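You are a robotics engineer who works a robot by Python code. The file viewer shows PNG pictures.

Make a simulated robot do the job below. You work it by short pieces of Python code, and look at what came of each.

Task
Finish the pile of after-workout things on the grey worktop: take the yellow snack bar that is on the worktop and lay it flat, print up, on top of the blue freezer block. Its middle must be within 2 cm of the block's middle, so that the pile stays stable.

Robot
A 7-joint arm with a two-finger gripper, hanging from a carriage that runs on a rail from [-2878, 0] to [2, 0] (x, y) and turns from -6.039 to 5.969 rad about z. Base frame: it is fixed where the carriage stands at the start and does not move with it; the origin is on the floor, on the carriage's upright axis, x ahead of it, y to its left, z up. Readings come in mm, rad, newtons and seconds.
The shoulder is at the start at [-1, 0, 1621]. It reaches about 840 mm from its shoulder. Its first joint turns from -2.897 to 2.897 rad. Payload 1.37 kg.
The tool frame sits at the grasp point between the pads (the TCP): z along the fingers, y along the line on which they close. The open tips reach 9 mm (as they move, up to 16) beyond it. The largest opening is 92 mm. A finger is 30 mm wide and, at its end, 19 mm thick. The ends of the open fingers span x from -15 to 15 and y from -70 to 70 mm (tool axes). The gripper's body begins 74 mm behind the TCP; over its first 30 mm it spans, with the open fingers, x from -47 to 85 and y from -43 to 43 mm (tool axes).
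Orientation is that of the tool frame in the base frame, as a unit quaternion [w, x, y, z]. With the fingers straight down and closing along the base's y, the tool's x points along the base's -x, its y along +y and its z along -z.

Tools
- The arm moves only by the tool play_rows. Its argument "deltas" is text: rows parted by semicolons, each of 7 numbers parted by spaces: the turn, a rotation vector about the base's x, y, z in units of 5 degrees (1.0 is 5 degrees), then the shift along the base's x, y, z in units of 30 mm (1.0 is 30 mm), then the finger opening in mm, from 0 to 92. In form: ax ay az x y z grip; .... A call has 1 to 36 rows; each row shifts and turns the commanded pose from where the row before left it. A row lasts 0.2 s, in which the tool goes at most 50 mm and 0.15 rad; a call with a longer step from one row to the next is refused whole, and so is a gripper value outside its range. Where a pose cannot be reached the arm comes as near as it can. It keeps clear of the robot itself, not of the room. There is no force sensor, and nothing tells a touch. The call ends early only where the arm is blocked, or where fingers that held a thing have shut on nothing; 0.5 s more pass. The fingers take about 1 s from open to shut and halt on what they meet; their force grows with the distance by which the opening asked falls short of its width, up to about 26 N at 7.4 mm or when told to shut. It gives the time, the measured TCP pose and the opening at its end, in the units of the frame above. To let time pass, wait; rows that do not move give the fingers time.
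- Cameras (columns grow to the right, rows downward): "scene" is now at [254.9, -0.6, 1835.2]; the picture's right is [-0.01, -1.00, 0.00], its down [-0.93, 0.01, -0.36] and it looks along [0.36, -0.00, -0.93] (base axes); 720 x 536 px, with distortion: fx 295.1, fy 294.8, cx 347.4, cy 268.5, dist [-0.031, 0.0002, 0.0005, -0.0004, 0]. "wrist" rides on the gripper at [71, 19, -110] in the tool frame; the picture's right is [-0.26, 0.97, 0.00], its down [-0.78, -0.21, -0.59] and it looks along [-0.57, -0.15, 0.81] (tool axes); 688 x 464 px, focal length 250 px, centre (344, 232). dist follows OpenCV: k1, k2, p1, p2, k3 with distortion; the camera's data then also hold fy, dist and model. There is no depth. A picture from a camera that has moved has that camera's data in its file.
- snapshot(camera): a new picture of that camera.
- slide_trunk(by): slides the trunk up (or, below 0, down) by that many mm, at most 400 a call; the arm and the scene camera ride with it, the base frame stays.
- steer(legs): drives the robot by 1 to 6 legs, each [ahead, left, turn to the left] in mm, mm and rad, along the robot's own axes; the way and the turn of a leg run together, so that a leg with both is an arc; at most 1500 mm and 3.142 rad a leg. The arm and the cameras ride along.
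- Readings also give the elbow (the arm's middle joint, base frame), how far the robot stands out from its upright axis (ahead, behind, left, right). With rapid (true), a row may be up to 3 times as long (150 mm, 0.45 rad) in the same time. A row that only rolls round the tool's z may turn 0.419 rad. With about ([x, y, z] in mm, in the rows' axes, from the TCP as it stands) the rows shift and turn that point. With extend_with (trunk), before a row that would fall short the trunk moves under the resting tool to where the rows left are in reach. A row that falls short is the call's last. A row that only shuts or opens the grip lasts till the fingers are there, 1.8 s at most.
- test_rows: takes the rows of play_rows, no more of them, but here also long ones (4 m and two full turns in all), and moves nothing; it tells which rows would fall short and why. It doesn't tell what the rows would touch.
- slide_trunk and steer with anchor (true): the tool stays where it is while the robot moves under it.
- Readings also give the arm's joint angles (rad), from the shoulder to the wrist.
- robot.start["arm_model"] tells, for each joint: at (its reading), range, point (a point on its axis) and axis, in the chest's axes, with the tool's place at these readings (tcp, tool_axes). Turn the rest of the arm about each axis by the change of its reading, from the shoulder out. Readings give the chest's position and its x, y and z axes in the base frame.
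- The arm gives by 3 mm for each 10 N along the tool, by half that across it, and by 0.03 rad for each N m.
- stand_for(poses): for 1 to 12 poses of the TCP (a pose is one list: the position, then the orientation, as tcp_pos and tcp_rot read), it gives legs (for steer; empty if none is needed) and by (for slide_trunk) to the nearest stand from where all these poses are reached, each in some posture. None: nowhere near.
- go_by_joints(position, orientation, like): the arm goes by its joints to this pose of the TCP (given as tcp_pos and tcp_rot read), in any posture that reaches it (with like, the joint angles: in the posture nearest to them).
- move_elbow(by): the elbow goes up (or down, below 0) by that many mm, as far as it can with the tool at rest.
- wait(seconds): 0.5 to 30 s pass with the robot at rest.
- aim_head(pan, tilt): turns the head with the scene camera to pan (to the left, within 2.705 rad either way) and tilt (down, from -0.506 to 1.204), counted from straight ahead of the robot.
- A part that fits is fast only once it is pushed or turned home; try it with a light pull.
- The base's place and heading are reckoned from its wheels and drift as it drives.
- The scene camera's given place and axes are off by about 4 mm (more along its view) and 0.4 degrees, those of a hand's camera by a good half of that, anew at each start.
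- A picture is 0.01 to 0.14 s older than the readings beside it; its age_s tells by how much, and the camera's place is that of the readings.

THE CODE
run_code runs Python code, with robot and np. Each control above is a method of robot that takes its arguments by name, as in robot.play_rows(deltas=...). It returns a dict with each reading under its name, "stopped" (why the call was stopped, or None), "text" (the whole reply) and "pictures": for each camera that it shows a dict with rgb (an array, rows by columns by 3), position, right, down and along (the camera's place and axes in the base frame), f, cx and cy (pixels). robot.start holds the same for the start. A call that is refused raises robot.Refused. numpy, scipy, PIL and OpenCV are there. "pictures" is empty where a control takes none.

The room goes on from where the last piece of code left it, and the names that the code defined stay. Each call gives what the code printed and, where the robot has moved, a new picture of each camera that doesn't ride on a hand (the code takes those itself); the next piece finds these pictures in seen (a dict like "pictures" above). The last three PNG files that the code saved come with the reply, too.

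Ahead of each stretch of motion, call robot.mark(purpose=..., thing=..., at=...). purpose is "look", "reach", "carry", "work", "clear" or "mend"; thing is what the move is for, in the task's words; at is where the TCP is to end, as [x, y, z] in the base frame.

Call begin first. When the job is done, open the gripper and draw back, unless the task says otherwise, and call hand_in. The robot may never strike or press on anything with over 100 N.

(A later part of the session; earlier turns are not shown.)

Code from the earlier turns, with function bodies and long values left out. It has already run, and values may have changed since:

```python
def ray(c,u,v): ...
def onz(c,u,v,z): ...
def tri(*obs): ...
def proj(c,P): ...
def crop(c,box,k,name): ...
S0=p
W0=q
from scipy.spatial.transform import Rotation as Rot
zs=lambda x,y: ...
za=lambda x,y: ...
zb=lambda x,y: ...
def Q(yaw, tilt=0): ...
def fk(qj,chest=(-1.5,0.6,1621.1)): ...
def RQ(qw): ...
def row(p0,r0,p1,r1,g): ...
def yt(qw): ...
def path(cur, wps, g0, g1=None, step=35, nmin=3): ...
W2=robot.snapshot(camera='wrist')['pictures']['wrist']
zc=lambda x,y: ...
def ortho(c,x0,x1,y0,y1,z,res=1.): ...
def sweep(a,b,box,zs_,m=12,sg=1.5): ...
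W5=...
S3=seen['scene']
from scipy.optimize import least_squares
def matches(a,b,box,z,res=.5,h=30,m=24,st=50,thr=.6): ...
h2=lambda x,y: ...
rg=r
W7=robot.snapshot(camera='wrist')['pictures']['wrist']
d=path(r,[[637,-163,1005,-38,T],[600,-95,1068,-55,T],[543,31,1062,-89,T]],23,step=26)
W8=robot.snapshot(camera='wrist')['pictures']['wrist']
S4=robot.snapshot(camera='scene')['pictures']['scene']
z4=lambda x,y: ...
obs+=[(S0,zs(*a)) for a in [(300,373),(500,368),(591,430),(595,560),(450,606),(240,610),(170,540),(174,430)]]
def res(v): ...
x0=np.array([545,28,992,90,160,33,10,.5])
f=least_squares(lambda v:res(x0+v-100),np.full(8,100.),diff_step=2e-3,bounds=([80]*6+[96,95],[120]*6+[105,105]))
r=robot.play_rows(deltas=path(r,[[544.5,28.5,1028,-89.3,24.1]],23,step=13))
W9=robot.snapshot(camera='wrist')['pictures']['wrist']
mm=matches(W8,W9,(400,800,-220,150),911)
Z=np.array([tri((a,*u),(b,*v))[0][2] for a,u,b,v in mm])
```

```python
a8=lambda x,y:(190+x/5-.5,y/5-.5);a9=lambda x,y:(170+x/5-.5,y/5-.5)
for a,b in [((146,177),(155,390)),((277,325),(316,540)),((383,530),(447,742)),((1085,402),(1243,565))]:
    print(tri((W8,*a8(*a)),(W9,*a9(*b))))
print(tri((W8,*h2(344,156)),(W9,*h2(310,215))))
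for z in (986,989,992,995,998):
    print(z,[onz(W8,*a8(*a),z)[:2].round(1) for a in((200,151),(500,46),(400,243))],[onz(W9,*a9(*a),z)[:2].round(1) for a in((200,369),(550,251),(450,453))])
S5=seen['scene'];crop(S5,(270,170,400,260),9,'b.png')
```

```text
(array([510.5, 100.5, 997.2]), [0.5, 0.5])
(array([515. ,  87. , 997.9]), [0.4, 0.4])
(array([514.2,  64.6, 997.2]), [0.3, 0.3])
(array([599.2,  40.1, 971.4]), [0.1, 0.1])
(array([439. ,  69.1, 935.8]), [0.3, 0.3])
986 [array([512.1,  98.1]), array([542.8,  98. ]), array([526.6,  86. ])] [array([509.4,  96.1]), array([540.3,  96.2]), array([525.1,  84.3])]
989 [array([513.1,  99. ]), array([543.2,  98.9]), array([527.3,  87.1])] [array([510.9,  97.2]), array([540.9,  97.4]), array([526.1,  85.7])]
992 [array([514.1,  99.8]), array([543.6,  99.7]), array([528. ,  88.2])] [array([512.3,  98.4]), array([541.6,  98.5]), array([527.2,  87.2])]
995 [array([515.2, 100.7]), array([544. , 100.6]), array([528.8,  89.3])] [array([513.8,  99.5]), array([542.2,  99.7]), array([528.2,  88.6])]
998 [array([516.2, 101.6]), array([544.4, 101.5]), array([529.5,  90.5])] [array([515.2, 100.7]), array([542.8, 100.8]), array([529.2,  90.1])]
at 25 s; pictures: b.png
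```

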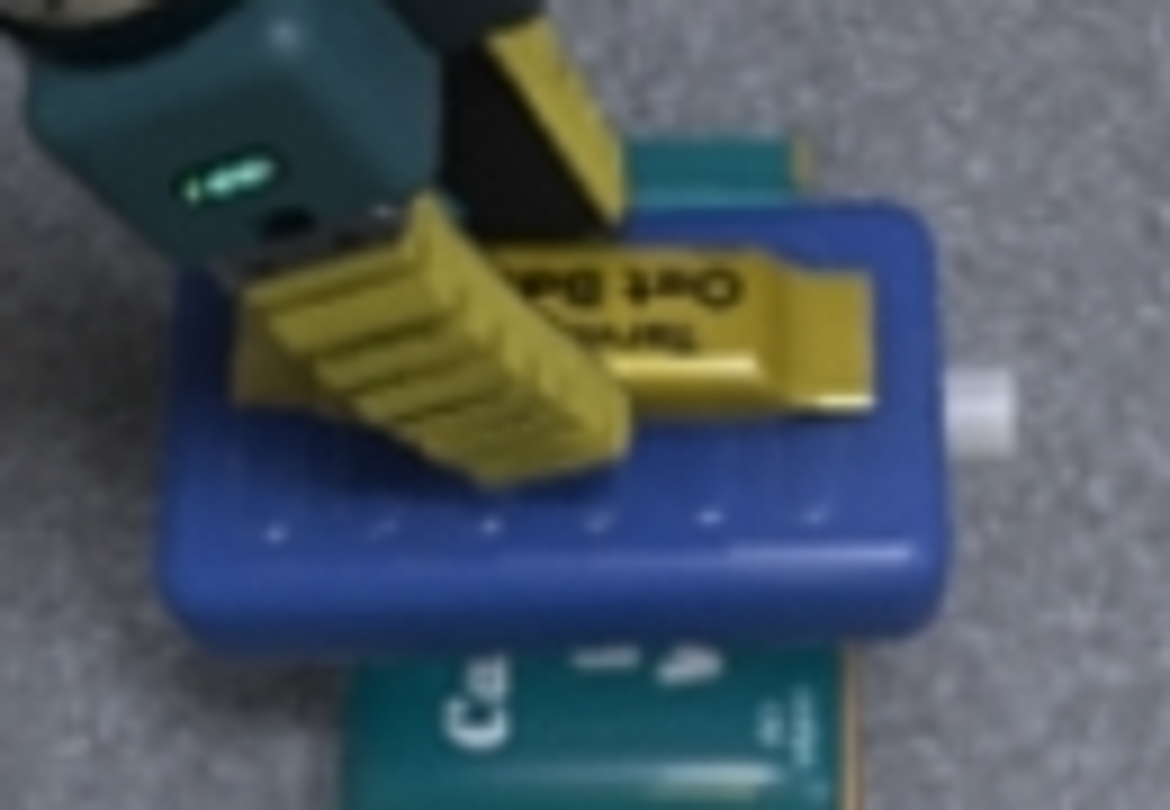

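```python
robot.mark(purpose='carry',thing='yellow snack bar',at=[544,30,1017])
r=robot.play_rows(deltas='0 0 0 0 0 -0.15 23;0 0 0 0 0 -0.11 23;0 0 0 0 0 -0.07 23');print(r['text'])
W10=robot.snapshot(camera='wrist')['pictures']['wrist'];crop(W10,(0,0,688,464),2,'w.png')
S6=robot.snapshot(camera='scene')['pictures']['scene'];crop(S6,(270,170,400,260),9,'b.png')
dr=path(r,[[544,42,1060,-89.3,25],[540,110,1115,-86,33]],52,step=22)
print(robot.test_rows(deltas=dr)['text'])
```

```text
time: 25.9
tcp_pos: [545.1, 29.1, 1021.5]
tcp_rot: [0.149, 0.687, 0.696, -0.146]
opening: 28.7
joint angles: [-0.316, 0.829, 0.578, 0.464, -0.433, -1.967, 1.724]
elbow: [259.5, 85.3, 1146.7]
joints allow a turn about the tool's z of: [1.222, -4.712]
trunk travel left (down, up): [-281.0, 379.0]
robot x, y, heading: [0.4, -1.2, -0.0]
stands out: [589.0, 94.0, 225.0, 111.0]
chest position: [0.3, 0.8, 1243.8]
chest axes: [[1.0, 0.0, 0.0001], [0.0, 1.0, 0.0], [-0.0001, 0.0, 1.0]]
head pan, tilt: [-0.01, 1.201]
every row is in reach
at 26 s; pictures: scene, w.png, b.png
```

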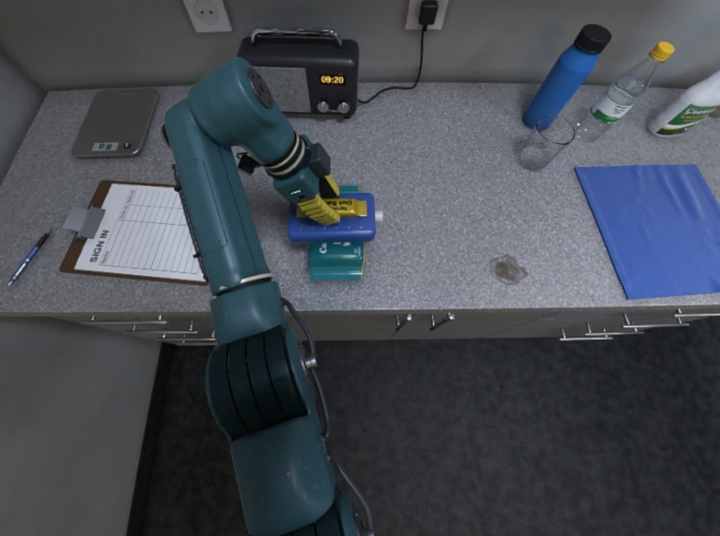

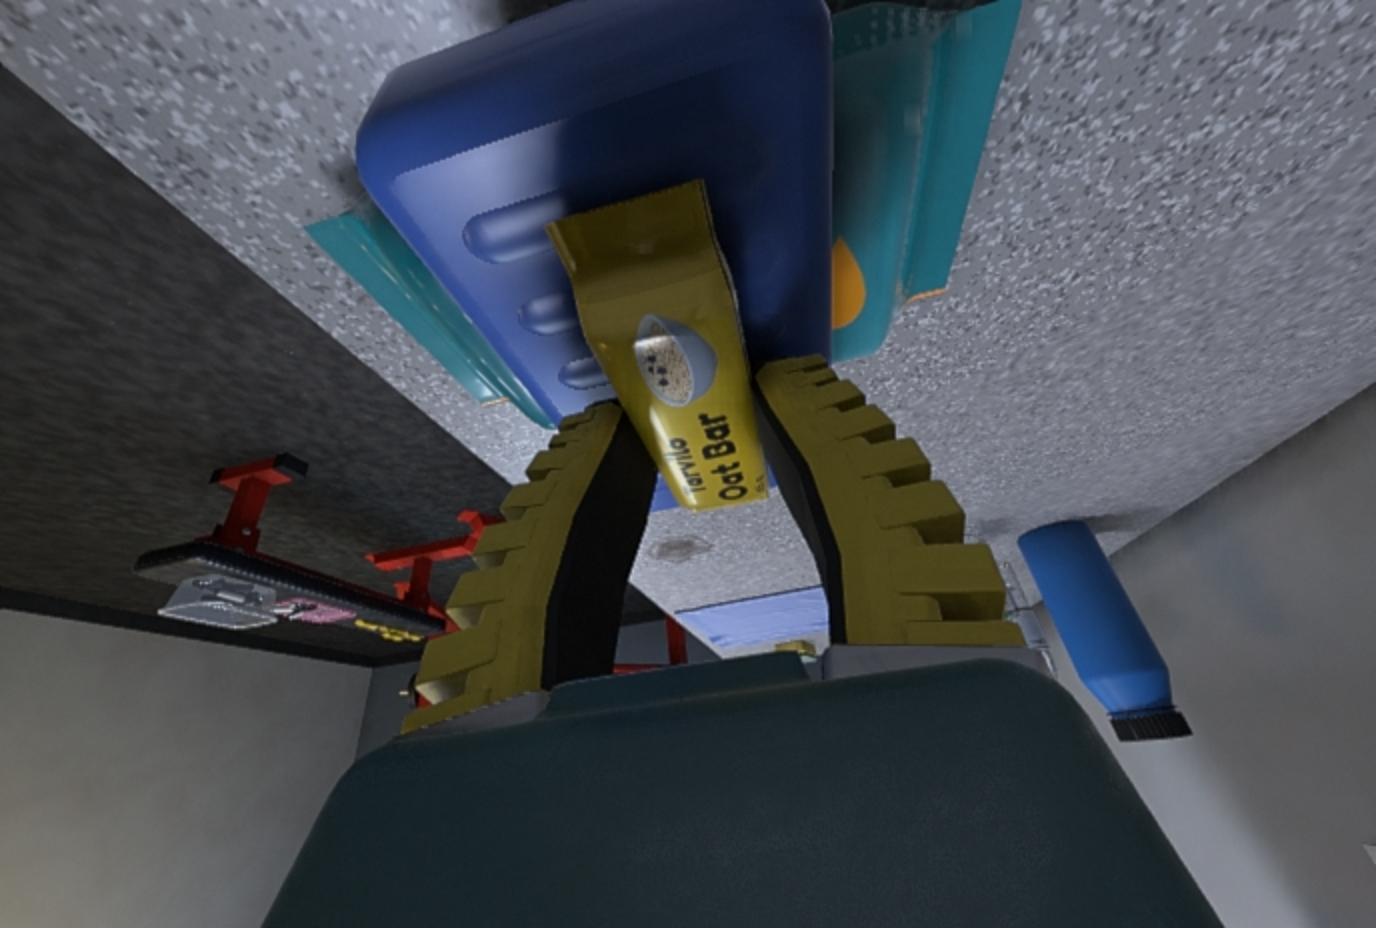

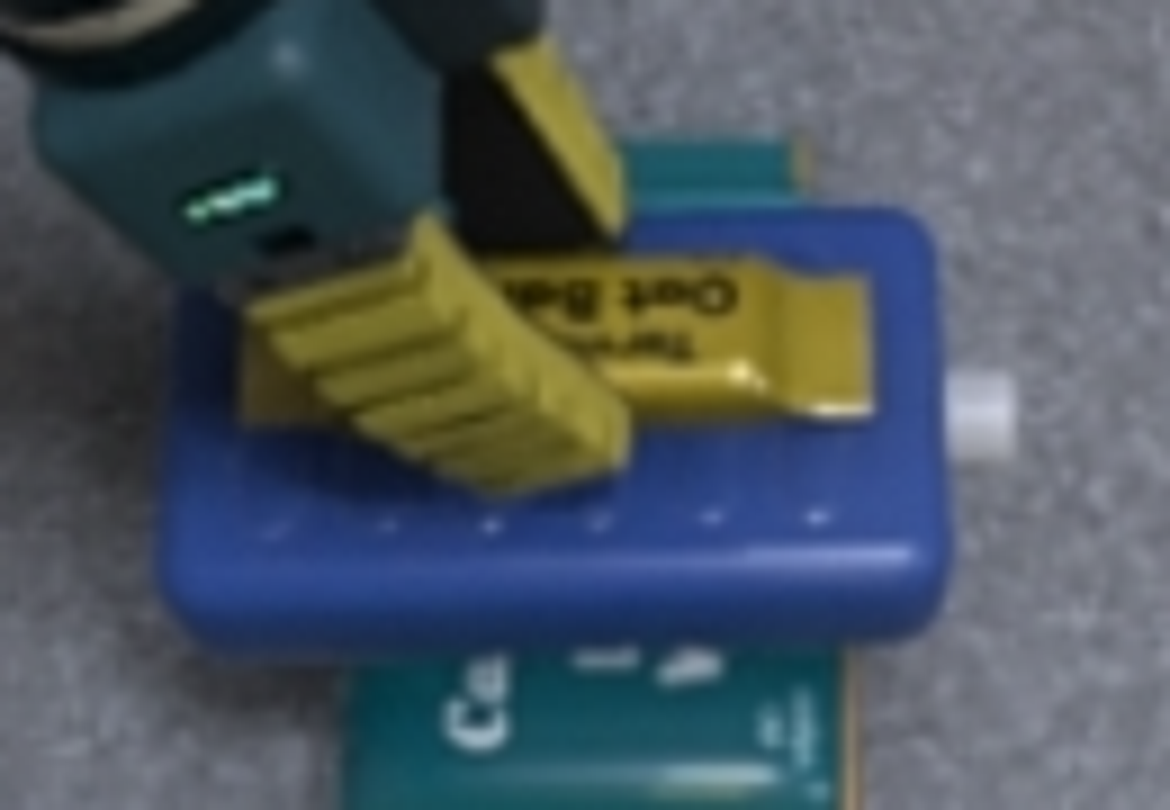

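```python
robot.mark(purpose='clear',thing='yellow snack bar',at=[540,110,1115])
rows=dr.split(';')
rows=[x if i<3 else ' '.join(x.split()[:6])+' 92' for i,x in enumerate(rows)]
r=robot.play_rows(deltas='0 0 0 0 0 0.13 23;0 0 0 0 0 0 52;'+';'.join(rows));print(r['text'])
W11=robot.snapshot(camera='wrist')['pictures']['wrist'];crop(W11,(0,0,688,464),2,'w.png')
S7=robot.snapshot(camera='scene')['pictures']['scene'];crop(S7,(270,170,400,290),8,'b.png')
```

```text
time: 28.8
tcp_pos: [539.4, 109.9, 1114.0]
tcp_rot: [0.206, 0.652, 0.702, -0.197]
opening: 92.0
joint angles: [-0.497, 1.169, 0.466, 0.195, -0.585, -2.023, 1.784]
elbow: [260.6, 140.8, 1226.4]
joints allow a turn about the tool's z of: [1.222, -4.712]
trunk travel left (down, up): [-281.0, 379.0]
robot x, y, heading: [0.4, -1.2, -0.0]
stands out: [612.0, 94.0, 333.0, 111.0]
chest position: [0.3, 0.7, 1243.6]
chest axes: [[1.0, 0.0, 0.0], [0.0, 1.0, -0.0001], [0.0, 0.0001, 1.0]]
head pan, tilt: [-0.01, 1.201]
at 29 s; pictures: scene, w.png, b.png
```

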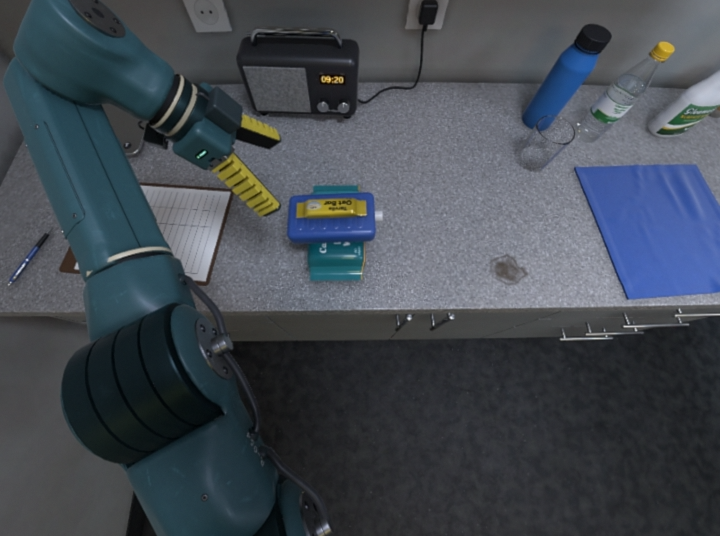

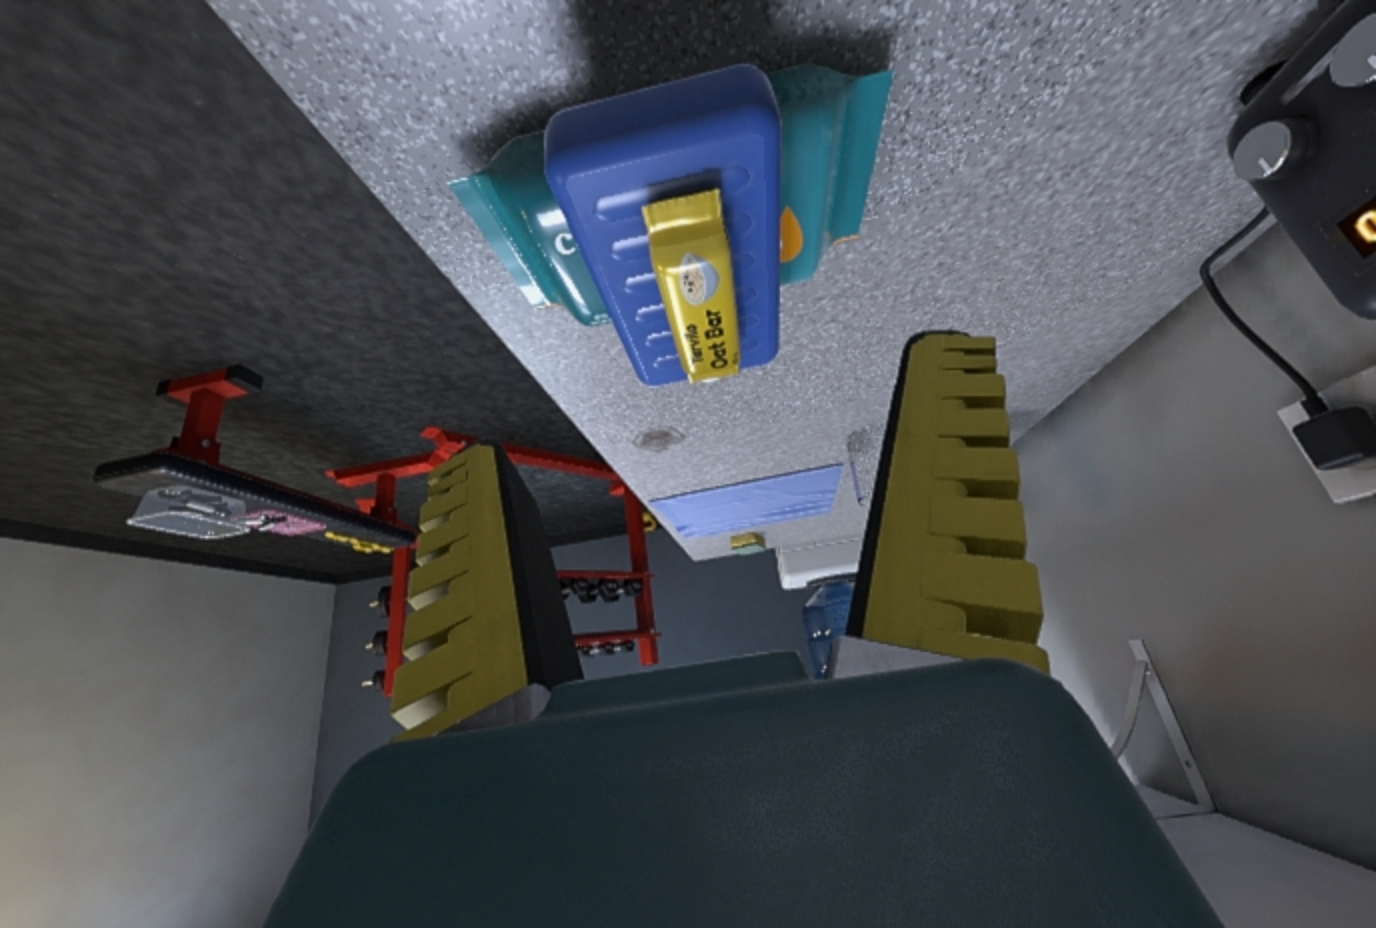

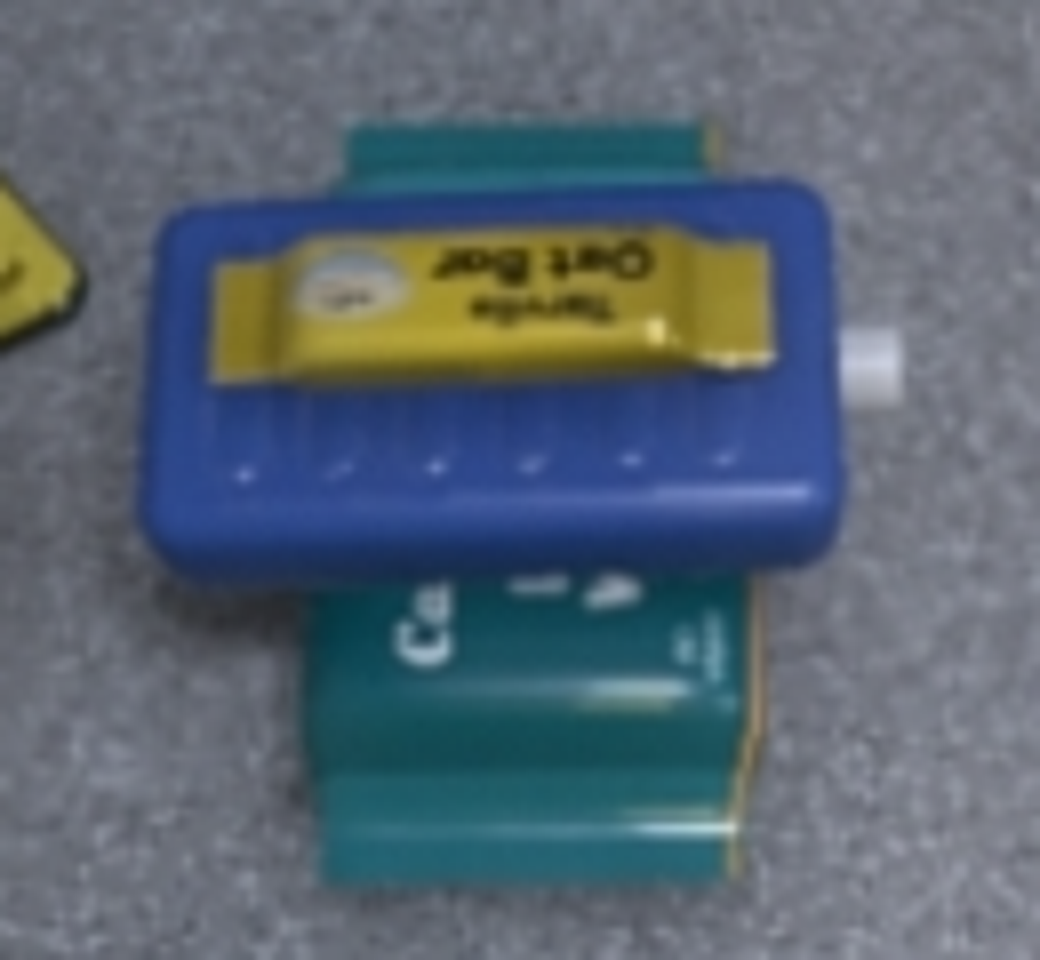

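```python
z7=lambda x,y:(270+x/8-.5,170+y/8-.5)
bar=np.mean([onz(S7,*z7(*a),1007) for a in[(214,262),(770,241),(775,366),(210,384)]],0)
blk=np.mean([onz(S7,*z7(*a),989) for a in[(158,207),(830,178),(845,520),(137,545)]],0)
print(bar,blk,np.linalg.norm((bar-blk)[:2]))
```

```text
[ 545.59352585   25.22969489 1007.        ] [545.21302117  26.01761849 989.        ] 0.8749899481829274
at 29 s; pictures: none, as the robot has not moved
```

Request:
hand_in()

```text
Handed in.
```

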